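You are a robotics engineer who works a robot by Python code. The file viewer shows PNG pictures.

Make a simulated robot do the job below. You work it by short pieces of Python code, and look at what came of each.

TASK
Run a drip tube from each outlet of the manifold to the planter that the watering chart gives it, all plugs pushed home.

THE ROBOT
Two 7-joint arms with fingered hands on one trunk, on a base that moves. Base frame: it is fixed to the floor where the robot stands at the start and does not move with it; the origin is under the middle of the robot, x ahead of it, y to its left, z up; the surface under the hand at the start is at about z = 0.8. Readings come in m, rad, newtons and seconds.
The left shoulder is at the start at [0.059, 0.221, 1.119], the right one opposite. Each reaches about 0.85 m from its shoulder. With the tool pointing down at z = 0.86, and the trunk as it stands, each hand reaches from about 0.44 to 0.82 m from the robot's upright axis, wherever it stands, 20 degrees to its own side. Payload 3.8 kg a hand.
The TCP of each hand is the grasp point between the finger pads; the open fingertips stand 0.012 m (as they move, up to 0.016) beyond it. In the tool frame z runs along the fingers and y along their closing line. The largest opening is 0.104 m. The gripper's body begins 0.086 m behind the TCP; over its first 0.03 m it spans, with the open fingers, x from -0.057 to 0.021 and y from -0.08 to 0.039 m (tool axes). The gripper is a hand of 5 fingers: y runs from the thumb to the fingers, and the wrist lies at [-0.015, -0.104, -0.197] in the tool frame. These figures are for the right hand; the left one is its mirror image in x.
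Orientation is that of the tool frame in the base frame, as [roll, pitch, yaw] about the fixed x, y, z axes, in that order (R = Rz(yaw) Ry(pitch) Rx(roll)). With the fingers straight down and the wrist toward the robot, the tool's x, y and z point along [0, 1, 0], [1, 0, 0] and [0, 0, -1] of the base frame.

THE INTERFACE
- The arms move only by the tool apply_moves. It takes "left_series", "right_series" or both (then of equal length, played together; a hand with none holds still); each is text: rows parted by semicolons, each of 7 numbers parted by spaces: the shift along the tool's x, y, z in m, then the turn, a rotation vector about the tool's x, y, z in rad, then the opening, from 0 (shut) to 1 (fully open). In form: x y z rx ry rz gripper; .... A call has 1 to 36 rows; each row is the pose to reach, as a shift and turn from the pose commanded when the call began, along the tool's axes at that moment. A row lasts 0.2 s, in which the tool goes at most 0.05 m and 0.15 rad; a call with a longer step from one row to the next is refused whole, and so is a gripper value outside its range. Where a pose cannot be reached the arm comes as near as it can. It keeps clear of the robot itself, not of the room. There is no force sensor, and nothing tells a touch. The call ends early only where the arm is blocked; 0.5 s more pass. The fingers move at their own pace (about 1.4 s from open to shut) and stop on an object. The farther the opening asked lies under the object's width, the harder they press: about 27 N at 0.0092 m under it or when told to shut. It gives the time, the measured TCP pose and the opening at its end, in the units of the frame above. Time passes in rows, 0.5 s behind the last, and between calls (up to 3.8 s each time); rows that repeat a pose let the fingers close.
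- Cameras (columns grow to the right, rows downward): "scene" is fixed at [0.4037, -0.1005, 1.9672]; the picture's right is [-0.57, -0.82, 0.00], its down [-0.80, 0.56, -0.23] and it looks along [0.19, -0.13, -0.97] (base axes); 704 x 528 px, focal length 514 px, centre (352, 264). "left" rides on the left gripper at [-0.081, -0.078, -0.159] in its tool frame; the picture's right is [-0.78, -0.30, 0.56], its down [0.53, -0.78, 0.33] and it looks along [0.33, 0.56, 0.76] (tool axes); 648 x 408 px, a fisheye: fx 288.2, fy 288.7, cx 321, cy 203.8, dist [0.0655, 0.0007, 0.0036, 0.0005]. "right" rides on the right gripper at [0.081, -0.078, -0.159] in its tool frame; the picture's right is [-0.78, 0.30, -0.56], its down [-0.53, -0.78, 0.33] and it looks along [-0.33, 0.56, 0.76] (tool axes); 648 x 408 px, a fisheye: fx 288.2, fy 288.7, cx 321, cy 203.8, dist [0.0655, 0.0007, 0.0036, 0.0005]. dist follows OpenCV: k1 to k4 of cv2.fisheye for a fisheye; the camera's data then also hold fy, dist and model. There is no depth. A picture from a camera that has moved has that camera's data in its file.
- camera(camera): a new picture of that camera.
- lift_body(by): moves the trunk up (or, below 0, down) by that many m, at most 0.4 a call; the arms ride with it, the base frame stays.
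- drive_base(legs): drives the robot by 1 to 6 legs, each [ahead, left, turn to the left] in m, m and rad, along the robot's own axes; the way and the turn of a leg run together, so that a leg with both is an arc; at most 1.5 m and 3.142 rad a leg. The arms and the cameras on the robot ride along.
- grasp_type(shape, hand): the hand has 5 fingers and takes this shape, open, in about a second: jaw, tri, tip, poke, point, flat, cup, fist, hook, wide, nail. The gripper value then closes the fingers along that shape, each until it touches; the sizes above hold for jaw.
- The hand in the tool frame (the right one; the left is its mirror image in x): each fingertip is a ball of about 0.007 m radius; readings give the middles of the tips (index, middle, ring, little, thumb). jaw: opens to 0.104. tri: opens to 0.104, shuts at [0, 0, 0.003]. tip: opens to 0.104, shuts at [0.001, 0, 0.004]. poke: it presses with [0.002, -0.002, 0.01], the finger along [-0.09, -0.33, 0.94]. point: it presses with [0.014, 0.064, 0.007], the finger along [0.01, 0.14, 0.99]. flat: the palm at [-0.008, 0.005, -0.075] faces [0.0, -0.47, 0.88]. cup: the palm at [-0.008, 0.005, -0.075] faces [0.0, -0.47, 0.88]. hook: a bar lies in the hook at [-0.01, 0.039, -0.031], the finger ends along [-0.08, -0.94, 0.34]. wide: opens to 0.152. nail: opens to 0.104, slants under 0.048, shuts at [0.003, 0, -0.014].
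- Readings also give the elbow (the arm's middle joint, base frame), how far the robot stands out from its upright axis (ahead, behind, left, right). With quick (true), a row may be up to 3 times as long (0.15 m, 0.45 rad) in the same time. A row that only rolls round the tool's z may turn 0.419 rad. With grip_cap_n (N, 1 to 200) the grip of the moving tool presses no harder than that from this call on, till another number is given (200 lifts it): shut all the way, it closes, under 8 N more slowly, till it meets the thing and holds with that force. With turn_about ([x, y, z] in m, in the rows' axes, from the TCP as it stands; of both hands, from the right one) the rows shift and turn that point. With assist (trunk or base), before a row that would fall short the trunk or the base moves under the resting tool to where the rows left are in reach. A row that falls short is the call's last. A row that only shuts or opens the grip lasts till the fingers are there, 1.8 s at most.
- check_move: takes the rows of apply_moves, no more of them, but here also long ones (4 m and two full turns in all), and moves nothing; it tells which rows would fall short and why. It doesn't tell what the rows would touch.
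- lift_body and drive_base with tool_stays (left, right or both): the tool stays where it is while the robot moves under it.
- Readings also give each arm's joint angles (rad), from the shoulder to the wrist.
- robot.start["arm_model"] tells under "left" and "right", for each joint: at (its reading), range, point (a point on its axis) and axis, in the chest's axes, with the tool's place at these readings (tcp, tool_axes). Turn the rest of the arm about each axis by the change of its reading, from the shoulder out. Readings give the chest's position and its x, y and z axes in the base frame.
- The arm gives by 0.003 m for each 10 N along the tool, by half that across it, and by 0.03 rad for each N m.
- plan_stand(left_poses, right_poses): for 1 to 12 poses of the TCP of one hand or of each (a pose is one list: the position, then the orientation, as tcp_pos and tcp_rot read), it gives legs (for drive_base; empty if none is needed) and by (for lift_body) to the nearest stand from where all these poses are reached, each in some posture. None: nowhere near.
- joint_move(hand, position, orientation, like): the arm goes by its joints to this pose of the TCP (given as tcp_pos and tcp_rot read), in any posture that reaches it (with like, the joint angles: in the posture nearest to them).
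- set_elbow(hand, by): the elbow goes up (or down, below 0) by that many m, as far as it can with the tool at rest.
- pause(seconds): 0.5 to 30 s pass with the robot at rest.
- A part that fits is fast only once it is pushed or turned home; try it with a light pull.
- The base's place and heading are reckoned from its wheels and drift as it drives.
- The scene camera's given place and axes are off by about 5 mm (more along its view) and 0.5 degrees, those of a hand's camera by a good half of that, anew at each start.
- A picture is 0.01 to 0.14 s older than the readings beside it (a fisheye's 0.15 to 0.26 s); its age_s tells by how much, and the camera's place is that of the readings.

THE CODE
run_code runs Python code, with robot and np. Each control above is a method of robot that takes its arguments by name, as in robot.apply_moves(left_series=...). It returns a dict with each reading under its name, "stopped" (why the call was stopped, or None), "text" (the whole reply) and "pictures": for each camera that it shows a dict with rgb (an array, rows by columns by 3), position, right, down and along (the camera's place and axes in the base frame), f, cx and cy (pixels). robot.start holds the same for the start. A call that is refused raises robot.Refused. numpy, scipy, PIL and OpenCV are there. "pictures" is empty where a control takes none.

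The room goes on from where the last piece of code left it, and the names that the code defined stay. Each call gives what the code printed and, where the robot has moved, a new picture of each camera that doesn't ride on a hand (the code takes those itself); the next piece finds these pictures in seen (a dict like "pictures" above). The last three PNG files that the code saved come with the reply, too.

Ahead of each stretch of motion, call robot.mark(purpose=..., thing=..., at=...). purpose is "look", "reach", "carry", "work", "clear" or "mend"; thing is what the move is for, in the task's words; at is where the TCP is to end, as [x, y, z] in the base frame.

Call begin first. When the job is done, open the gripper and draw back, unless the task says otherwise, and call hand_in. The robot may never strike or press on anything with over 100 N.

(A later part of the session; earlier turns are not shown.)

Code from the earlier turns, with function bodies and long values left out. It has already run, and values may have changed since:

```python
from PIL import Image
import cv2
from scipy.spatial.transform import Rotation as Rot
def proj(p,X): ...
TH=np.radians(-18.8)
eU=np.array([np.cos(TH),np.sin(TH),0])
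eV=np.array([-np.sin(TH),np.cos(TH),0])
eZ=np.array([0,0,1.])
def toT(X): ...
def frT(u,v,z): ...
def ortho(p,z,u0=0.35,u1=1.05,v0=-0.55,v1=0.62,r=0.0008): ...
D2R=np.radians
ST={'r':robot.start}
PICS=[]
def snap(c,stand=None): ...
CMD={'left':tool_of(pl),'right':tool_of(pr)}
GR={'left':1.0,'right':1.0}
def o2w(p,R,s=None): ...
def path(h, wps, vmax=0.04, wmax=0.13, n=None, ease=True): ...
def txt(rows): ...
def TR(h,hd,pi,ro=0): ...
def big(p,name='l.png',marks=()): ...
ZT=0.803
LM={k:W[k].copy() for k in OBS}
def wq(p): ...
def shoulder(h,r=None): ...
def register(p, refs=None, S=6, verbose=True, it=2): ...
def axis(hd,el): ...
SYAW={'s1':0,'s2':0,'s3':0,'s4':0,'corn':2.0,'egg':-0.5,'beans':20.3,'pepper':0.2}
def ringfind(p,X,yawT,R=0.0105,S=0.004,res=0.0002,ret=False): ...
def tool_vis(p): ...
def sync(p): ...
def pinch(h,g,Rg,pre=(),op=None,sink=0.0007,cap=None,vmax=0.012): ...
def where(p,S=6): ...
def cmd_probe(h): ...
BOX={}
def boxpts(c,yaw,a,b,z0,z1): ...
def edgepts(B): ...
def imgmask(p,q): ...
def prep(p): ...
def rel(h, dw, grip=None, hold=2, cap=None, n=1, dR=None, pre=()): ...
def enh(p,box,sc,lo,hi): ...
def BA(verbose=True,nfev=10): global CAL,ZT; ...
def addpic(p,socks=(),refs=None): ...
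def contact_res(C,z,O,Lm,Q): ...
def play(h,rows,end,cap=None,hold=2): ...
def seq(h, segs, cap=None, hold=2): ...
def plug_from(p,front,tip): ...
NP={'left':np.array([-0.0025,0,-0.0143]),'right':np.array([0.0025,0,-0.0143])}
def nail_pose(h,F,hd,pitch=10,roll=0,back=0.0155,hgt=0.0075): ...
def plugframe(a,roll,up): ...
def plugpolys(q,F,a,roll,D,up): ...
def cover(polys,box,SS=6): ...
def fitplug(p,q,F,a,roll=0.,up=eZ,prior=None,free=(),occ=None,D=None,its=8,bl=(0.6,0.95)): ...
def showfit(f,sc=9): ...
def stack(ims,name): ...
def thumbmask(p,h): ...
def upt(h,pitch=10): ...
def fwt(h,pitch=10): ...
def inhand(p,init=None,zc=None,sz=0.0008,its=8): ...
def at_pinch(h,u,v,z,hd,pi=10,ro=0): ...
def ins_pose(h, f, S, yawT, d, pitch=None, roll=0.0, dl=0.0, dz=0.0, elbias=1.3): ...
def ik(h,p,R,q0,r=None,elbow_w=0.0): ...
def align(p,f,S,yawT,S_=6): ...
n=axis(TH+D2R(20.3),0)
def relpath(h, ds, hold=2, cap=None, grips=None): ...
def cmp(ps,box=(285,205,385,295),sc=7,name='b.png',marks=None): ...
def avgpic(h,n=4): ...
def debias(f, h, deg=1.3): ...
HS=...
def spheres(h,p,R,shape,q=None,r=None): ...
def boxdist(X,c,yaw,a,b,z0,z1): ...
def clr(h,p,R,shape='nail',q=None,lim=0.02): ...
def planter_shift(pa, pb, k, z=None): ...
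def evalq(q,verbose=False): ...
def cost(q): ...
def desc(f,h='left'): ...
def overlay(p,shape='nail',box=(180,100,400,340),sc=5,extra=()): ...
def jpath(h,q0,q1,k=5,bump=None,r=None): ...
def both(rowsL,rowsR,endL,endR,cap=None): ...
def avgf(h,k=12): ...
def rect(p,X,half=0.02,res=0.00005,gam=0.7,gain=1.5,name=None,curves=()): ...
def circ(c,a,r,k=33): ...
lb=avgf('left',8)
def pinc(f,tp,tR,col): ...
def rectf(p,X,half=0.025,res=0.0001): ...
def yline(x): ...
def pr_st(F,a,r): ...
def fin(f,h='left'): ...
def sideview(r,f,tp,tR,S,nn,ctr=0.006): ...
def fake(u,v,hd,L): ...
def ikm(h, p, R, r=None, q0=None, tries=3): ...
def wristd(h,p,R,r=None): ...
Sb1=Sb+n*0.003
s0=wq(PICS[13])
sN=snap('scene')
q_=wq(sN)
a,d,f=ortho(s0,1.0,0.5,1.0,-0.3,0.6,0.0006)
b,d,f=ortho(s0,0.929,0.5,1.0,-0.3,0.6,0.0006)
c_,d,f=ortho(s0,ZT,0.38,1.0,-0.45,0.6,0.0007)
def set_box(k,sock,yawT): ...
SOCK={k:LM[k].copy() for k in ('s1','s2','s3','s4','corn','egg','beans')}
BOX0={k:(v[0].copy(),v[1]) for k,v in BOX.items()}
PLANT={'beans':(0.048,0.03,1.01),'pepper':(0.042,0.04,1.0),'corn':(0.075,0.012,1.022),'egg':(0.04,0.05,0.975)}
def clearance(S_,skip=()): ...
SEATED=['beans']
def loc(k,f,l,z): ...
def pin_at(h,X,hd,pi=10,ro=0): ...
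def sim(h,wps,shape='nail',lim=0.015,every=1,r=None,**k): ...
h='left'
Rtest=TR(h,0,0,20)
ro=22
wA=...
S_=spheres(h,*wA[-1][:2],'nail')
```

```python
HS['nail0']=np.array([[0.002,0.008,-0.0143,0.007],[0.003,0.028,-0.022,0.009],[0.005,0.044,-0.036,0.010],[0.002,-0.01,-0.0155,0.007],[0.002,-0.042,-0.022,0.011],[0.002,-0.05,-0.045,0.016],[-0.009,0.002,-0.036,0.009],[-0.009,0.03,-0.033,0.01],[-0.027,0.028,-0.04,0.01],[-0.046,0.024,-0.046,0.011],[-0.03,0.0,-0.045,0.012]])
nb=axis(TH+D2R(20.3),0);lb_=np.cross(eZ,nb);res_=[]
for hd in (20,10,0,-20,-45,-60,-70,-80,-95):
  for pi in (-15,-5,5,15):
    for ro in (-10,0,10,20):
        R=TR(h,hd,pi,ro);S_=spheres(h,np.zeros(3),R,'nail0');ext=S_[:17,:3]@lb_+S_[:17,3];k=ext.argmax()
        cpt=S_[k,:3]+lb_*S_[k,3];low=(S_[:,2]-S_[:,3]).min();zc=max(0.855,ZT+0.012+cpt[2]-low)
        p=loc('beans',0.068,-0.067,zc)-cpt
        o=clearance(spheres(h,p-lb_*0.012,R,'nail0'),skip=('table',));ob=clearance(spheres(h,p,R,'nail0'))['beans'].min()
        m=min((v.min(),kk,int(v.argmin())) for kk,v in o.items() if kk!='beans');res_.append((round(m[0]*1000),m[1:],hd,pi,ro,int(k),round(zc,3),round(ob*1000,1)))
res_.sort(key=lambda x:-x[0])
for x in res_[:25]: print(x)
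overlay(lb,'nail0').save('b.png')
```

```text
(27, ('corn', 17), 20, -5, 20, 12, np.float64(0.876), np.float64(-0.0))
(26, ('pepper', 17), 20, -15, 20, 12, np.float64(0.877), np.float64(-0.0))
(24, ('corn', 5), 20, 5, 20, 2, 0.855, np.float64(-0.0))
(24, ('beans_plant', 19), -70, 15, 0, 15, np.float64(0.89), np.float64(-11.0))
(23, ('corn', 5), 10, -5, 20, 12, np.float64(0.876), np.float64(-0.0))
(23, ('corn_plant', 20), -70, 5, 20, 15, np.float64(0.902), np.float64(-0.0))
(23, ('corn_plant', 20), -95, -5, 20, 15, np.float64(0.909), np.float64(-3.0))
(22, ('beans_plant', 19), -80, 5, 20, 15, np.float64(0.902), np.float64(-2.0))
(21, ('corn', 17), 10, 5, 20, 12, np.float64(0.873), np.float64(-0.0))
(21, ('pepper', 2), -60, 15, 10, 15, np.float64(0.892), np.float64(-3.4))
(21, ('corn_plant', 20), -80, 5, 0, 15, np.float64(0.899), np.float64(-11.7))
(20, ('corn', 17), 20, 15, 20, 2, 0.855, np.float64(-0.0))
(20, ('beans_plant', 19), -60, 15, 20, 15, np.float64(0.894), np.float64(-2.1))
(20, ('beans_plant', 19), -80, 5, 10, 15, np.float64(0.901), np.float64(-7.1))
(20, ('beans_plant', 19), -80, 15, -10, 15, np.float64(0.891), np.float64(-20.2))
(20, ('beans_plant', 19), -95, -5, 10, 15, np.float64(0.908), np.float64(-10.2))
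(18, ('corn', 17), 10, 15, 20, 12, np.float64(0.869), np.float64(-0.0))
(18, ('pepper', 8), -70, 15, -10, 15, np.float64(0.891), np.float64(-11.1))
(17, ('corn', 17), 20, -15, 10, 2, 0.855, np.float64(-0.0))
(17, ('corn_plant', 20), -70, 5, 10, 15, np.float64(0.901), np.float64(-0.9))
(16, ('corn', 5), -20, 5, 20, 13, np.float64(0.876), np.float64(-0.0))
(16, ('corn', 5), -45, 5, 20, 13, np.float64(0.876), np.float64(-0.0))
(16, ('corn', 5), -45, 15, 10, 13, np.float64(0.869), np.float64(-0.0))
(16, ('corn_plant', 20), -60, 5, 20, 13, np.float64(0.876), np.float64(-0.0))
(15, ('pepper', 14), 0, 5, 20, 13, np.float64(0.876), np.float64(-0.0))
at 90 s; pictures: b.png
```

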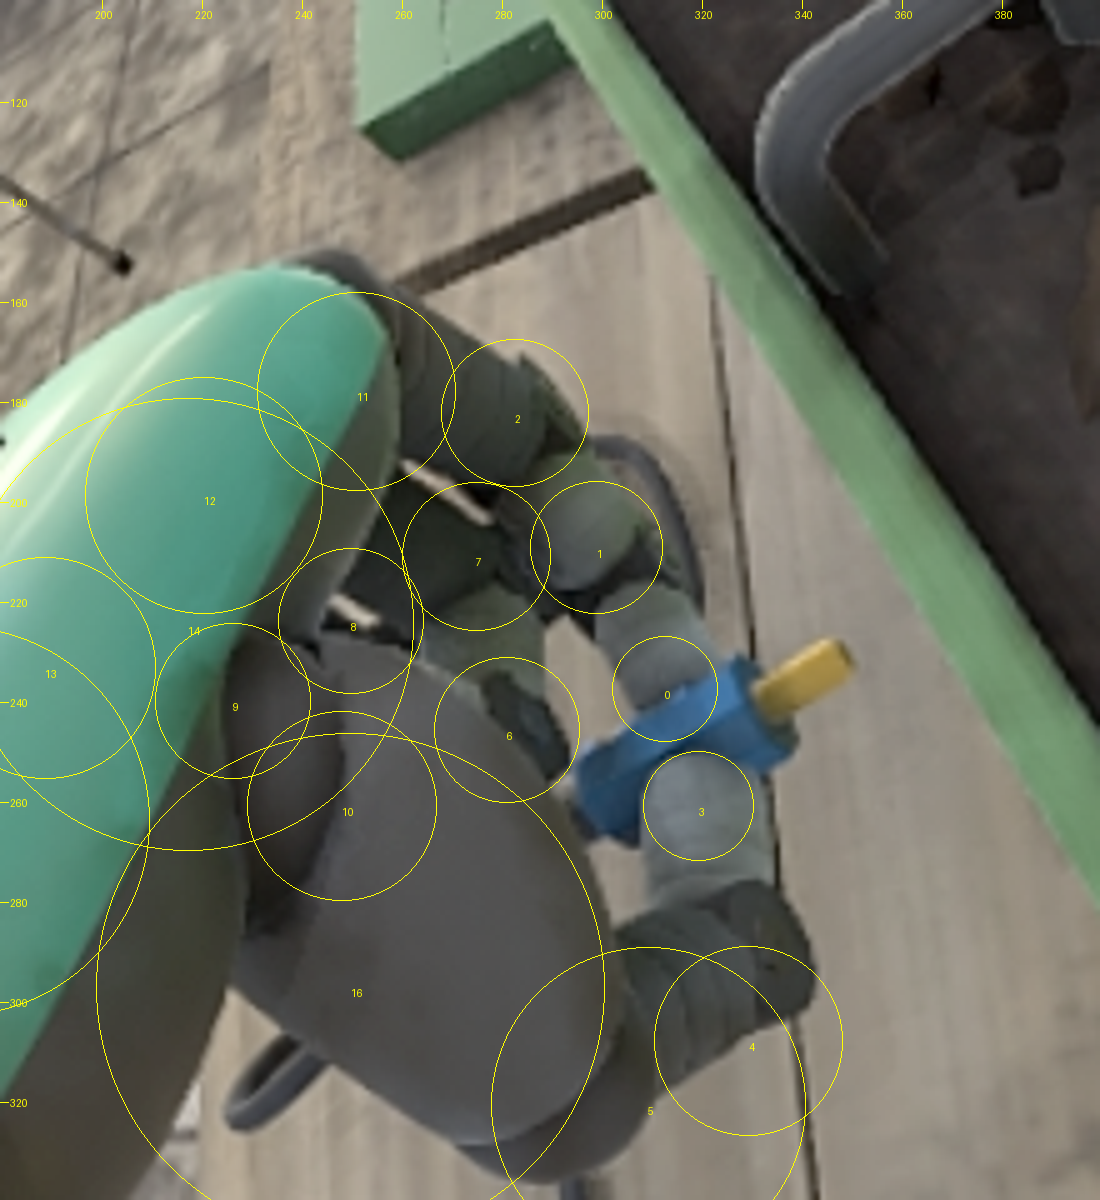

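```python
Rp=TR(h,19,5,17);S_=spheres(h,np.zeros(3),Rp,'nail0');ext=S_[:17,:3]@lb_+S_[:17,3];print(np.round(ext*1000,1))
cpt=S_[2,:3]+lb_*S_[2,3];Pc=loc('beans',0.07,-0.067,0.85)-cpt;Pp=Pc-lb_*0.015
X=Pp+Rp@NP[h];print('pinch local',(X-SOCK['beans'])@nb,(X-SOCK['beans'])@lb_,X[2])
wA=[pin_at(h,loc('beans',-0.025,-0.002,0.869),19,4)+(0.24,),pin_at(h,loc('beans',-0.04,-0.01,0.90),17,5,4)+(0.24,),pin_at(h,loc('beans',-0.03,-0.075,0.95),15,5,10)+(0.1,),
    pin_at(h,loc('beans',0.035,-0.135,0.945),17,5,17)+(0.,),(Pp+eZ*0.05-lb_*0.002,Rp,0.),(Pp,Rp,0.)]
sim(h,wA,'nail0',vmax=0.028,lim=0.025)
```

```text
[ 18.8  42.2  62.6   2.  -22.7 -18.6  21.4  48.3  48.4  47.3  25.1  57.   60.8  53.9  38.3  39.2   7.2]
pinch local 0.06830148630862343 -0.14043536939485737 0.8419831400895412
rows 15 every row is in reach
0 [0.575 0.38  0.872] [ 0.72  1.07 -1.08  1.78  0.85 -1.93  2.83] 0.0 {'beans': (10.5, 11), 'plug_beans': (-7.2, 0)}
1 [0.568 0.374 0.887] [ 0.71  1.11 -1.06  1.87  0.88 -1.93  2.85] 0.0 {'beans': (20.5, 2), 'plug_beans': (6.6, 0)}
2 [0.565 0.366 0.904] [ 0.72  1.15 -1.03  1.93  0.91 -1.94  2.86] 0.0 {'beans': (24.5, 2), 'plug_beans': (23.8, 0)}
3 [0.57  0.351 0.923] [ 0.75  1.13 -1.01  1.95  0.94 -1.97  2.86] 0.0 {}
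4 [0.58  0.331 0.94 ] [ 0.8   1.09 -0.99  1.94  0.96 -2.01  2.85] 0.0 {}
5 [0.594 0.313 0.95 ] [ 0.87  1.04 -1.02  1.91  0.98 -2.01  2.84] 0.0 {}
6 [0.613 0.3   0.95 ] [ 0.89  0.99 -1.02  1.83  0.98 -1.99  2.82] 0.0 {'beans': (16.8, 1)}
7 [0.641 0.287 0.948] [ 0.94  0.92 -1.02  1.71  0.96 -1.96  2.78] 0.0 {'beans': (15.3, 1)}
8 [0.668 0.278 0.946] [ 0.97  0.86 -1.02  1.59  0.95 -1.92  2.73] 0.0 {'beans': (18.5, 2)}
9 [0.687 0.278 0.94 ] [ 0.99  0.82 -1.02  1.49  0.93 -1.89  2.69] 0.0 {'beans': (16.6, 2)}
10 [0.704 0.28  0.918] [ 1.    0.77 -1.04  1.37  0.9  -1.83  2.66] 0.0 {'corn': (19.2, 4), 'beans': (12.3, 2)}
11 [0.712 0.282 0.894] [ 0.99  0.73 -1.06  1.29  0.88 -1.77  2.64] 0.0 {'corn': (14.6, 5), 'beans': (16.5, 2)}
12 [0.712 0.283 0.875] [ 0.97  0.71 -1.07  1.25  0.86 -1.73  2.64] 0.0 {'corn': (14.2, 5), 'beans': (14.0, 12)}
13 [0.712 0.284 0.857] [ 0.95  0.69 -1.08  1.21  0.85 -1.69  2.63] 0.0 {'corn': (18.1, 5), 'beans': (14.9, 12)}
14 [0.711 0.284 0.842] [ 0.94  0.68 -1.09  1.17  0.84 -1.65  2.63] 0.0 {'corn': (17.1, 17), 'corn_plant': (22.5, 19), 'beans': (15.0, 2)}
at 90 s; pictures: scene
```

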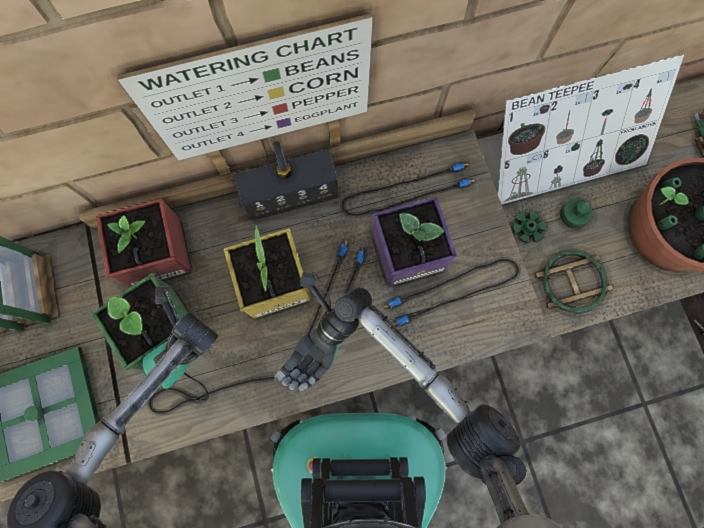

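```python
def rowsof(h,segs):
    c0=CMD[h];g0=GR[h];allrows=[]
    try:
        for sg in segs:
            if isinstance(sg,float):
                last=allrows[-1].copy() if allrows else np.r_[np.zeros(6),g0];last[6]=sg;allrows.append(last);GR[h]=sg;continue
            wps,k=sg;rows,(P_,R_)=path(h,wps,**k)
            for r_,p_,R2 in zip(rows,P_,R_): allrows.append(np.r_[c0[1].T@(p_-c0[0]),Rot.from_matrix(c0[1].T@R2).as_rotvec(),r_[6]])
            CMD[h]=(P_[-1],R_[-1]);GR[h]=float(rows[-1][6])
        end=CMD[h]
    finally: CMD[h]=c0;GR[h]=g0
    return allrows,end
def seq(h,segs,cap=None,hold=2):
    rows,end=rowsof(h,segs);return play(h,rows,end,cap=cap,hold=hold)
w1=[wA[0][:2]+(0.28,),wA[1][:2]+(0.28,)]
robot.mark(purpose='clear',thing='plug seated in the beans planter',at=[float(x) for x in w1[-1][0]])
p48=seq('left',[0.28,(w1,dict(vmax=0.016))],hold=1)
rg_=avgf('right',10);register(rg_);f_=ringfind(rg_,Sb1,20.3)
a=rect(rg_,Sb1-n*0.014,half=0.025,res=0.0000625,gain=1.8,gam=0.9);b=rect(rg_,Sb1-n*0.014,half=0.025,res=0.0000625,gain=1.8,gam=0.9,curves=[(circ(Sb1-n*0.0255,n,0.0072),(255,0,0)),(circ(Sb1,n,0.009),(255,0,0))])
o=Image.new('RGB',(1600,800));o.paste(a,(0,0));o.paste(b,(800,0));o.save('b.png');big(p48)
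```

```text
pic 71 rows 6 t 91.8 stopped None gap 0.029 tips [-0.0018, 0.0212, -0.0142] [-0.0018, -0.0232, -0.0144] []
  q [0.742, 1.14, -1.061, 1.911, 0.911, -1.93, 2.855] elbowT [0.3608 0.5261 1.1592]
reg 72 n 281 dp [-1.67  1.35  3.07 -1.21 -1.77  0.67] sd [0.21 0.2  0.1  0.81 0.68 0.42]
at 92 s; pictures: scene, b.png, l.png
```

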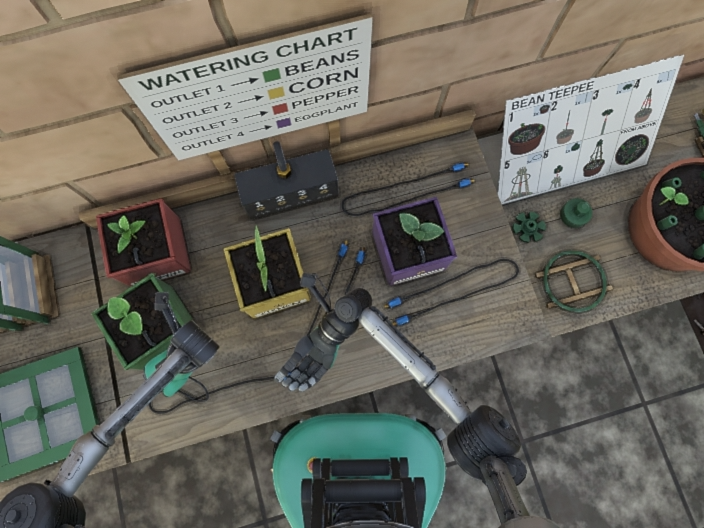

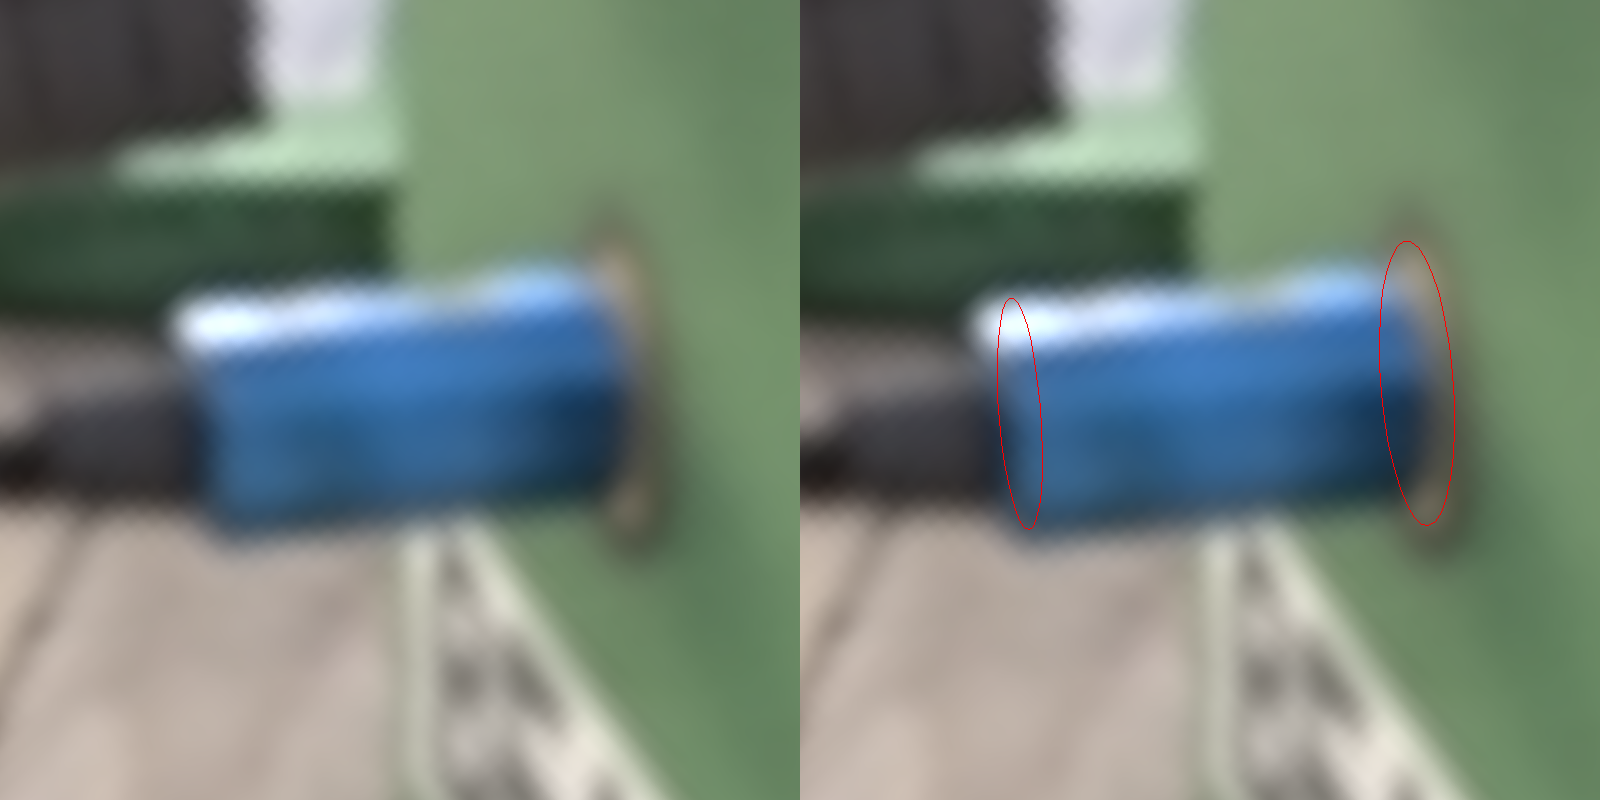

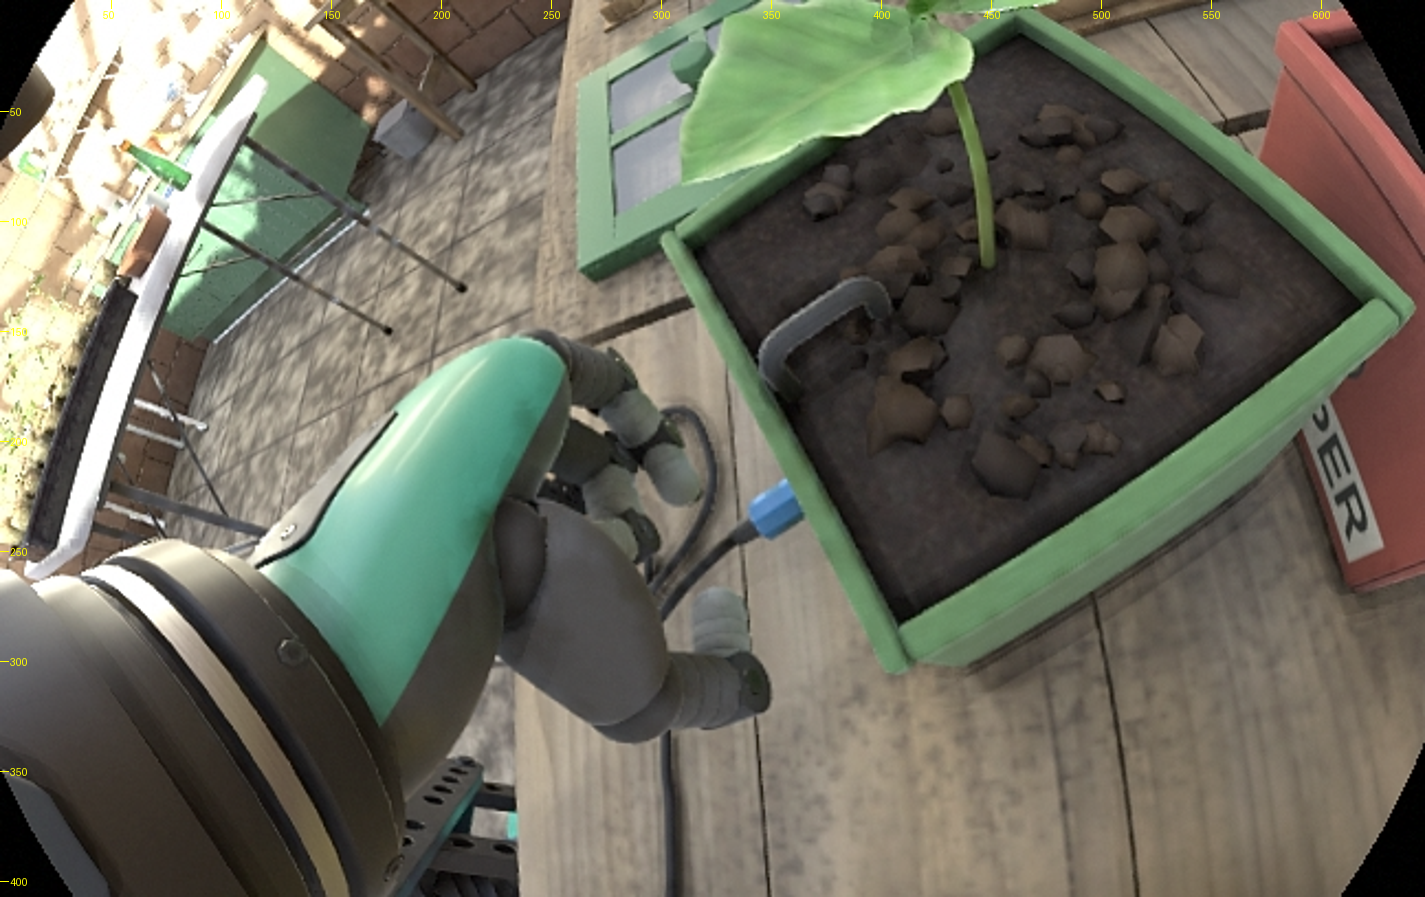

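```python
where(p48);sync(p48)
robot.mark(purpose='reach',thing='beans planter, which blocks the socket of the pepper planter',at=[float(x) for x in Pp])
p49=seq('left',[(wA[2:],dict(vmax=0.028))],hold=2);where(p49);big(p49)
tp,tR=tool_vis(p49);print(clr(h,tp,tR,'nail0',lim=0.03))
```

```text
reg 71 n 151 dp [ 2.69 -0.47  4.05  0.9  -6.92 -4.79] sd [0.38 0.44 0.28 1.74 1.23 1.06]
  seen tcpT [0.5645 0.3685 0.8821] off cmd (T,mm) [ 1.    1.13 -3.5 ] mrad(tool) [-6.3  1.5 -5.5]
pic 73 rows 15 t 95.2 stopped None gap 0.0 tips [-0.0037, 0.0034, -0.0138] [-0.0023, -0.007, -0.0151] []
  q [0.946, 0.674, -1.084, 1.176, 0.846, -1.66, 2.621] elbowT [0.4304 0.414  1.1145]
reg 73 n 64 dp [-1.55  1.09  0.01 -0.99 -2.25  1.47] sd [0.42 0.47 0.35 1.98 1.97 1.47]
  seen tcpT [0.711  0.2759 0.8324] off cmd (T,mm) [-0.39 -3.68  4.21] mrad(tool) [8.6 5.  8.1]
{'corn': (16.0, 5), 'corn_plant': (22.4, 19), 'beans': (18.2, 2)}
at 95 s; pictures: scene, l.png
```

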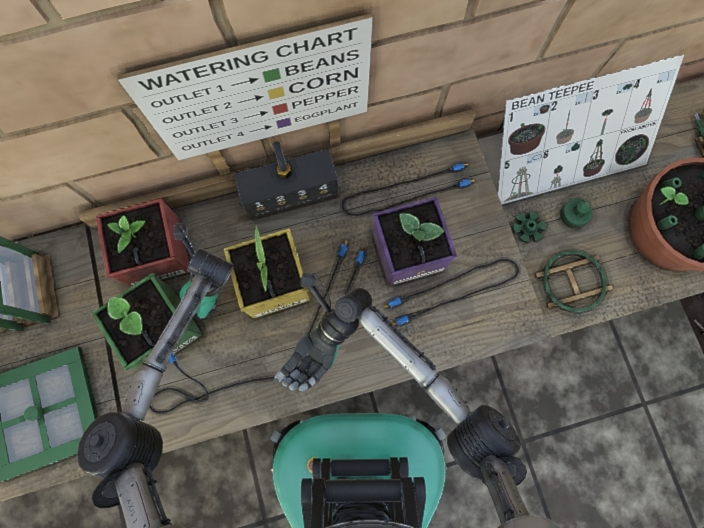

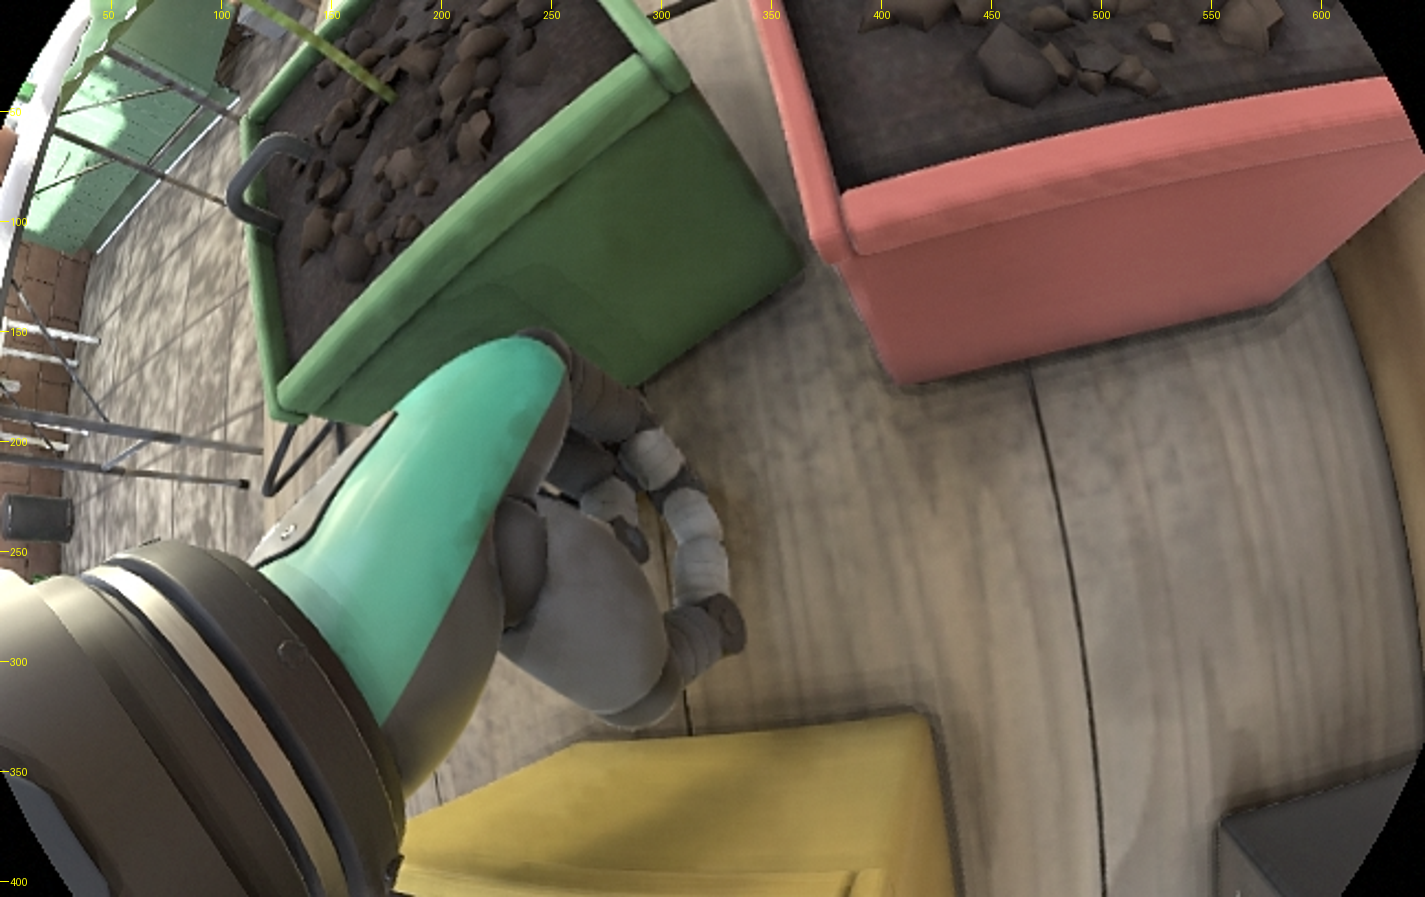

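```python
S_REF=PICS[13]
def ppose(k,s=None,guess=(0,0,0),z=0.925,ret=False):
    # shift (u,v) and turn of a planter since the start, from the scene camera
    s=s or snap('scene');q=wq(S_REF);c,y=BOX0[k];t=np.arange(-0.076,0.0761,0.001)
    def grab(p,x):
        nn=axis(y+D2R(x[2]),0);ll=np.cross(eZ,nn);G=np.r_[c[:2],z]+x[0]*eU+x[1]*eV+t[:,None,None]*nn+t[None,:,None]*ll
        uv=proj(q,G).astype(np.float32);return cv2.GaussianBlur(cv2.remap(p['rgb'].astype(np.float32),uv[...,0],uv[...,1],cv2.INTER_CUBIC),(0,0),1.2)
    A_=grab(S_REF,(0,0,0));mx=np.maximum(np.abs(t)[:,None],np.abs(t)[None,:]);W_=(mx<0.072)&((mx>0.052)|(A_[...,1]<75))
    def res(x):
        B2=grab(s,(x[0]/1000,x[1]/1000,x[2]));g=np.median(A_[W_])/np.median(B2[W_]);return ((B2*np.clip(g,0.9,1.1)-A_)[W_]).ravel()/8
    best=None
    for du in (-8,0,8):
      for dv in (-8,0,8):
        for da in (-6,0,6):
            x=np.array([guess[0]*1000+du,guess[1]*1000+dv,guess[2]+da]);cst=np.log1p(res(x)**2).mean()
            if best is None or cst<best[0]: best=(cst,x)
    x=best[1]
    for it in range(12):
        r0=res(x);J=np.stack([(res(x+np.eye(3)[i]*0.4)-res(x-np.eye(3)[i]*0.4))/0.8 for i in range(3)],1);w=1/(1+r0**2);x=x-np.linalg.solve((J*w[:,None]).T@J,(J*w[:,None]).T@r0)*1.3
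    print(f"  {k}: shift u {x[0]:.1f} v {x[1]:.1f} mm (|{np.hypot(x[0],x[1]):.1f}|) turn {x[2]:.1f} cost {np.log1p(res(x)**2).mean():.2f}")
    if ret: return x,np.hstack([A_,grab(s,(x[0]/1000,x[1]/1000,x[2]))])
    return x
SOCK0={k:(LM[k].copy() if k in LM else SOCK[k].copy()) for k in BOX};SYAW0=dict(SYAW)
def moved(k,x):
    c,y=BOX0[k];c2=c+eU*x[0]/1000+eV*x[1]/1000;SYAW[k]=SYAW0[k]+x[2];S_=c2-axis(TH+D2R(SYAW[k]),0)*0.068;S_[2]=SOCK0[k][2];SOCK[k]=S_;set_box(k,S_,SYAW[k]);print('  socket',k,toT(S_),round(SYAW[k],1))
sN=snap('scene')
for k in BOX: ppose(k,sN)
sync(p49)
robot.mark(purpose='work',thing='slide the beans planter 3 cm aside',at=[float(x) for x in CMD['left'][0]+lb_*0.052])
p50=relpath(h,[lb_*x for x in (0.008,0.016,0.022,0.029,0.036,0.043,0.049,0.052)],hold=2)
x,im=ppose('beans',guess=(-0.008,0.03,0),ret=True);Image.fromarray(im.clip(0,255).astype(np.uint8)).resize((1224,612),Image.BICUBIC).save('b.png');where(p50);big(p50)
```

```text
corn: shift u 0.0 v 0.1 mm (|0.1|) turn -0.1 cost 0.29
  egg: shift u -0.0 v -0.0 mm (|0.1|) turn 0.0 cost 0.05
  beans: shift u 3.3 v 1.3 mm (|3.5|) turn -0.1 cost 0.66
  pepper: shift u 0.0 v -0.0 mm (|0.0|) turn -0.0 cost 0.05
pic 75 rows 10 t 97.3 stopped None gap 0.0 tips [-0.0037, 0.0034, -0.0138] [-0.0023, -0.007, -0.0151] []
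  q [0.873, 0.817, -1.051, 1.309, 0.869, -1.648, 2.618] elbowT [0.4108 0.4531 1.12  ]
  beans: shift u -4.8 v 33.8 mm (|34.1|) turn -3.9 cost 0.98
reg 75 n 98 dp [-1.39  0.69 -0.78 -1.47 -2.97  2.63] sd [0.29 0.4  0.27 1.85 1.18 0.97]
  seen tcpT [0.6923 0.321  0.8314] off cmd (T,mm) [-0.68 -3.64 -1.  ] mrad(tool) [-6.8 -1.6 -5.6]
at 97 s; pictures: scene, b.png, l.png
```

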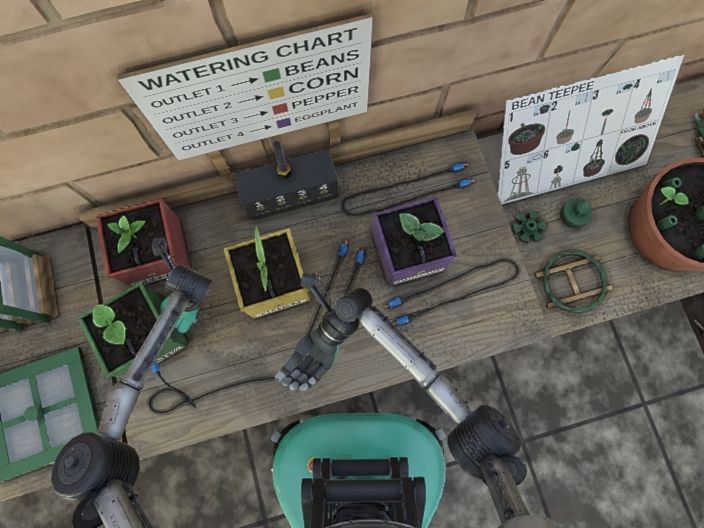

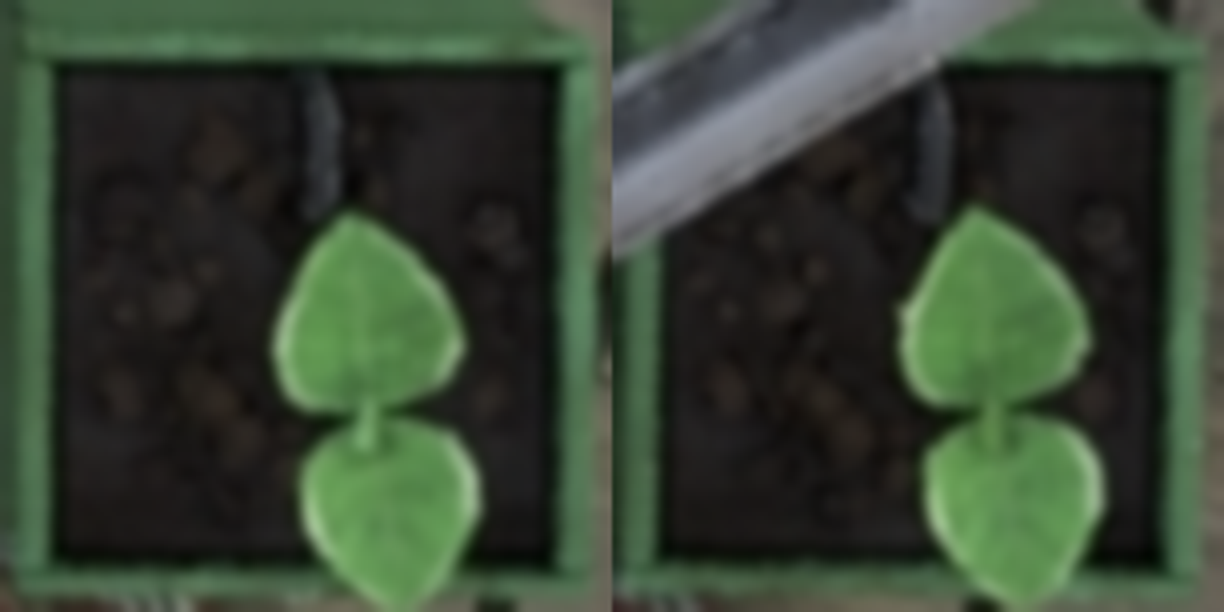

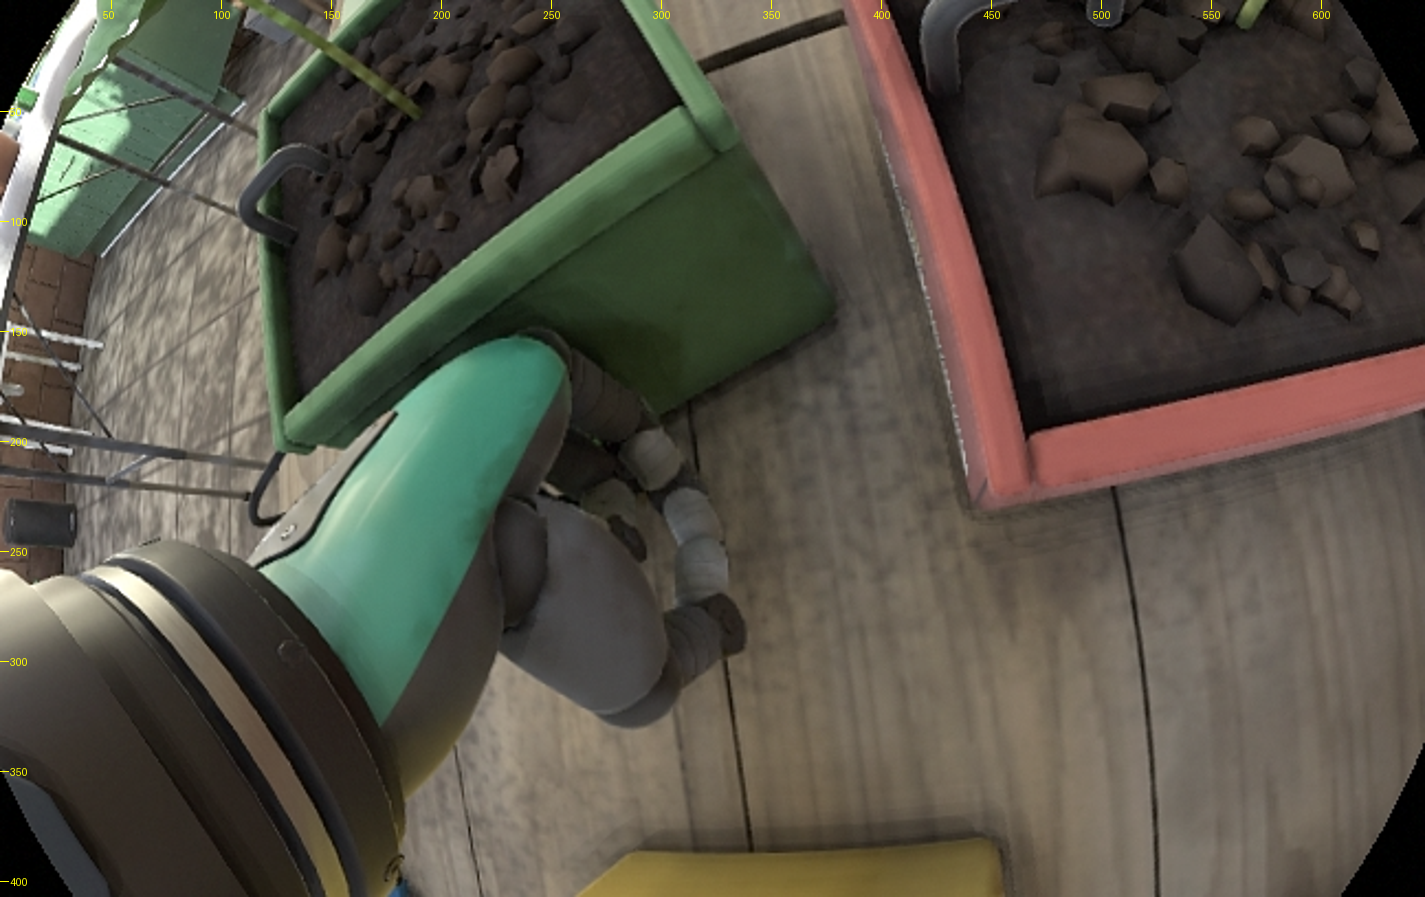

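```python
moved('beans',x)
PL_={}
for k in ('s1','s2','s3','s4'): PL_[k]=('left',)+pin_at('left',SOCK[k]-eU*0.012-eZ*0.0045,0,4)
PL_['pep']=('left',)+at_pinch('left',0.777-0.012,0.33,0.861,18,4)
PL_['corn']=('left',)+at_pinch('left',0.589-0.03,0.14,0.861,2,4)
PL_['A2']=('left',)+at_pinch('left',0.481,0.164,0.8085,-100,10)
PL_['B1']=('left',)+at_pinch('left',0.7205,-0.027,0.8085,-36,10)
PL_['B2']=('left',)+at_pinch('left',0.64,-0.025,0.8085,-36,10)
PL_['D1']=('left',)+at_pinch('left',0.847,-0.352,0.8085,-86,10)
PL_['D2']=('left',)+at_pinch('left',0.804,-0.352,0.8085,-86,10)
PL_['C2']=('right',)+at_pinch('right',0.53,-0.116,0.8085,96,10)
PL_['egg']=('right',)+at_pinch('right',0.60,-0.178,0.861,0,4)
PL_['eggL']=('left',)+at_pinch('left',0.59,-0.178,0.861,0,4)
PL_['s4R']=('right',)+pin_at('right',SOCK['s4']-eU*0.012-eZ*0.0045,0,4,25)
def evalstand(u,v,hd,L,keys=None):
    r=fake(u,v,hd,L);o={}
    for k,(h_,p,R) in PL_.items():
        if keys and k not in keys: continue
        if wristd(h_,p,R,r)>0.66: o[k]='far';continue
        sc,q,j=ikm(h_,p,R,r=r,tries=3);o[k]=f'{sc:.2f}/{j}'
    print((u,v,hd,L),np.round(shoulder('left',r),2),' '.join(f'{k}:{s}' for k,s in o.items()))
for st in [(0.15,-0.2,-15,0.0),(0.15,-0.2,-15,0.06),(0.15,-0.25,-15,0.03),(0.15,-0.15,-15,0.03),(0.18,-0.25,0,0.03),(0.12,-0.2,-30,0.03),(0.15,-0.1,-15,0.03)]: evalstand(*st)
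```

```text
socket beans [0.5894 0.4291 0.866 ] 16.4
(0.15, -0.2, -15, 0.0) [ 0.26 -0.    1.12] s1:0.46/6 s2:0.43/6 s3:0.41/6 s4:0.39/6 pep:0.44/6 corn:0.08/4 A2:0.14/4 B1:0.50/6 B2:0.23/4 D1:0.58/2 D2:0.68/2 C2:0.53/2 egg:-0.10/2 eggL:-2.15/7 s4R:far
(0.15, -0.2, -15, 0.06) [0.25 0.   1.18] s1:0.54/6 s2:0.51/6 s3:0.49/6 s4:0.46/6 pep:0.55/6 corn:0.25/4 A2:0.30/4 B1:0.56/6 B2:0.41/4 D1:0.37/2 D2:0.56/2 C2:0.54/2 egg:-0.17/2 eggL:-0.87/7 s4R:far
(0.15, -0.25, -15, 0.03) [ 0.26 -0.05  1.15] s1:0.54/6 s2:0.50/6 s3:0.47/6 s4:0.45/6 pep:0.55/6 corn:0.20/4 A2:0.35/2 B1:0.57/6 B2:0.29/4 D1:0.70/2 D2:0.80/2 C2:0.37/2 egg:-1.53/2 eggL:-1.04/7 s4R:far
(0.15, -0.15, -15, 0.03) [0.26 0.05 1.15] s1:0.47/6 s2:0.45/6 s3:0.42/6 s4:0.40/6 pep:0.45/6 corn:0.12/6 A2:0.07/4 B1:0.50/6 B2:0.37/6 D1:-0.47/2 D2:0.43/2 C2:0.53/4 egg:0.13/2 eggL:-1.55/7 s4R:far
(0.18, -0.25, 0, 0.03) [ 0.23 -0.03  1.15] s1:0.55/6 s2:0.51/6 s3:0.48/6 s4:0.46/6 pep:0.56/6 corn:0.28/4 A2:0.35/4 B1:0.57/6 B2:0.38/4 D1:0.27/2 D2:0.43/2 C2:0.54/4 egg:-0.18/7 eggL:-0.61/7 s4R:far
(0.12, -0.2, -30, 0.03) [ 0.27 -0.03  1.15] s1:0.50/6 s2:0.47/6 s3:0.44/6 s4:0.42/6 pep:0.53/6 corn:0.12/4 A2:0.29/4 B1:0.51/4 B2:0.23/4 D1:0.94/2 D2:0.90/6 C2:0.26/2 egg:-6.95/2 eggL:-1.85/7 s4R:far
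(0.15, -0.1, -15, 0.03) [0.26 0.1  1.15] s1:0.45/6 s2:0.42/6 s3:0.40/6 s4:0.38/6 pep:0.40/6 corn:-0.08/7 A2:-0.12/4 B1:0.47/6 B2:0.33/6 D1:-7.68/2 D2:-0.44/2 C2:0.43/4 egg:0.15/7 eggL:-1.37/7 s4R:far
at 97 s; pictures: none, as the robot has not moved
```

```python
c0,y0=BOX0['pepper']
def pep_pose(t,pi,ro,off,gap=0.,z=0.858,dv=-0.040,da=17):
    yaw=0.2+da*t;nn=axis(TH+D2R(yaw),0);ll=np.cross(eZ,nn);c=c0+eV*dv*t+eU*0.002*t
    R=TR('left',yaw-90,pi,ro);S_=spheres('left',-R@NP['left'],R,'nail0');ext=(-(S_[:6,:3]@ll)+S_[:6,3])
    X=c+nn*off+ll*(0.067+ext.max()+gap);X[2]=z
    return X-R@NP['left'],R,(np.r_[c[:2],ZT],TH+D2R(yaw)),ext
for L in (0.05,0.0):
  r=fake(0.115,0.10,-15,L)
  for pi,ro0,ro1 in ((18,0,12),(18,8,18),(14,10,20),(25,5,15)):
    s=f'L {L} pi {pi} ro {ro0},{ro1}: '
    for t,ro,gap in ((0,ro0,0.015),(0.5,(ro0+ro1)/2,0),(1,ro1,0)):
        p_,R_,bx,ext=pep_pose(t,pi,ro,0.003,gap);BOX['pepper']=bx;sc,q,j=ikm('left',p_,R_,r=r,tries=1);o=clearance(spheres('left',p_,R_,'nail0',q,r))
        s+=f"\n     t{t} {sc:.2f}/{j} {({k:(round(v.min()*1000),int(v.argmin())) for k,v in o.items() if v.min()<0.025})} rim {o['pepper'][11:17].min()*1000:.0f} ext {np.round(ext*1000)}"
    print(s)
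BOX['pepper']=(c0.copy(),y0)
```

```text
L 0.05 pi 18 ro 0,12: 
     t0 0.70/4 {'beans_plant': (17, 28), 'pepper': (15, 4)} rim 20 ext [7. 7. 6. 6. 8. 6.]
     t0.5 0.93/4 {'beans_plant': (-6, 28), 'pepper': (0, 4), 'pepper_plant': (15, 20)} rim 5 ext [7. 7. 6. 6. 8. 6.]
     t1 0.98/6 {'beans_plant': (-2, 28), 'pepper': (0, 4), 'pepper_plant': (17, 20)} rim 5 ext [7. 7. 6. 6. 8. 6.]
L 0.05 pi 18 ro 8,18: 
     t0 0.38/4 {'beans_plant': (17, 27), 'pepper': (15, 4), 'pepper_plant': (20, 20)} rim 20 ext [7. 7. 6. 6. 8. 6.]
     t0.5 0.74/4 {'beans_plant': (6, 27), 'pepper': (0, 4), 'pepper_plant': (17, 20)} rim 5 ext [7. 7. 6. 6. 8. 6.]
     t1 0.87/4 {'beans_plant': (5, 28), 'pepper': (0, 4), 'pepper_plant': (20, 20)} rim 5 ext [7. 7. 6. 6. 8. 6.]
L 0.05 pi 14 ro 10,20: 
     t0 0.36/4 {'beans_plant': (16, 27), 'pepper': (15, 4), 'pepper_plant': (14, 20)} rim 16 ext [7. 8. 7. 6. 9. 8.]
     t0.5 0.69/4 {'beans_plant': (10, 27), 'pepper': (0, 4), 'pepper_plant': (16, 20)} rim 1 ext [7. 8. 7. 6. 9. 8.]
     t1 0.80/4 {'beans_plant': (12, 27), 'pepper': (0, 4), 'pepper_plant': (18, 20)} rim 1 ext [7. 8. 7. 6. 9. 8.]
L 0.05 pi 25 ro 5,15: 
     t0 0.28/4 {'beans_plant': (20, 27), 'pepper': (15, 4)} rim 26 ext [7. 6. 3. 6. 7. 3.]
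     t0.5 0.78/4 {'beans_plant': (-1, 28), 'pepper': (0, 4), 'pepper_plant': (25, 20)} rim 11 ext [7. 6. 3. 6. 7. 3.]
     t1 0.95/4 {'beans_plant': (-8, 28), 'pepper': (0, 4)} rim 11 ext [7. 6. 3. 6. 7. 3.]
L 0.0 pi 18 ro 0,12: 
     t0 0.92/4 {'beans_plant': (19, 28), 'pepper': (15, 4)} rim 20 ext [7. 7. 6. 6. 8. 6.]
     t0.5 0.99/6 {'beans_plant': (-9, 28), 'pepper': (0, 4), 'pepper_plant': (15, 20)} rim 5 ext [7. 7. 6. 6. 8. 6.]
     t1 0.89/6 {'beans_plant': (-7, 27), 'pepper': (0, 4), 'pepper_plant': (17, 20)} rim 5 ext [7. 7. 6. 6. 8. 6.]
L 0.0 pi 18 ro 8,18: 
     t0 0.72/4 {'beans_plant': (25, 27), 'pepper': (15, 4), 'pepper_plant': (20, 20)} rim 20 ext [7. 7. 6. 6. 8. 6.]
     t0.5 0.84/6 {'beans_plant': (-1, 27), 'pepper': (0, 4), 'pepper_plant': (17, 20)} rim 5 ext [7. 7. 6. 6. 8. 6.]
     t1 0.78/6 {'beans_plant': (-3, 27), 'pepper': (0, 4), 'pepper_plant': (20, 20)} rim 5 ext [7. 7. 6. 6. 8. 6.]
L 0.0 pi 14 ro 10,20: 
     t0 0.71/4 {'beans_plant': (11, 27), 'pepper': (15, 4), 'pepper_plant': (14, 20)} rim 16 ext [7. 8. 7. 6. 9. 8.]
     t0.5 0.78/6 {'beans_plant': (0, 27), 'pepper': (0, 4), 'pepper_plant': (16, 20)} rim 1 ext [7. 8. 7. 6. 9. 8.]
     t1 0.72/6 {'beans_plant': (2, 26), 'pepper': (0, 4), 'pepper_plant': (18, 20)} rim 1 ext [7. 8. 7. 6. 9. 8.]
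L 0.0 pi 25 ro 5,15: 
     t0 0.70/4 {'pepper': (15, 4)} rim 26 ext [7. 6. 3. 6. 7. 3.]
     t0.5 0.92/6 {'beans_plant': (-1, 28), 'pepper': (0, 4), 'pepper_plant': (25, 20)} rim 11 ext [7. 6. 3. 6. 7. 3.]
     t1 0.90/6 {'beans_plant': (-12, 28), 'pepper': (0, 4)} rim 11 ext [7. 6. 3. 6. 7. 3.]
at 97 s; pictures: none, as the robot has not moved
```

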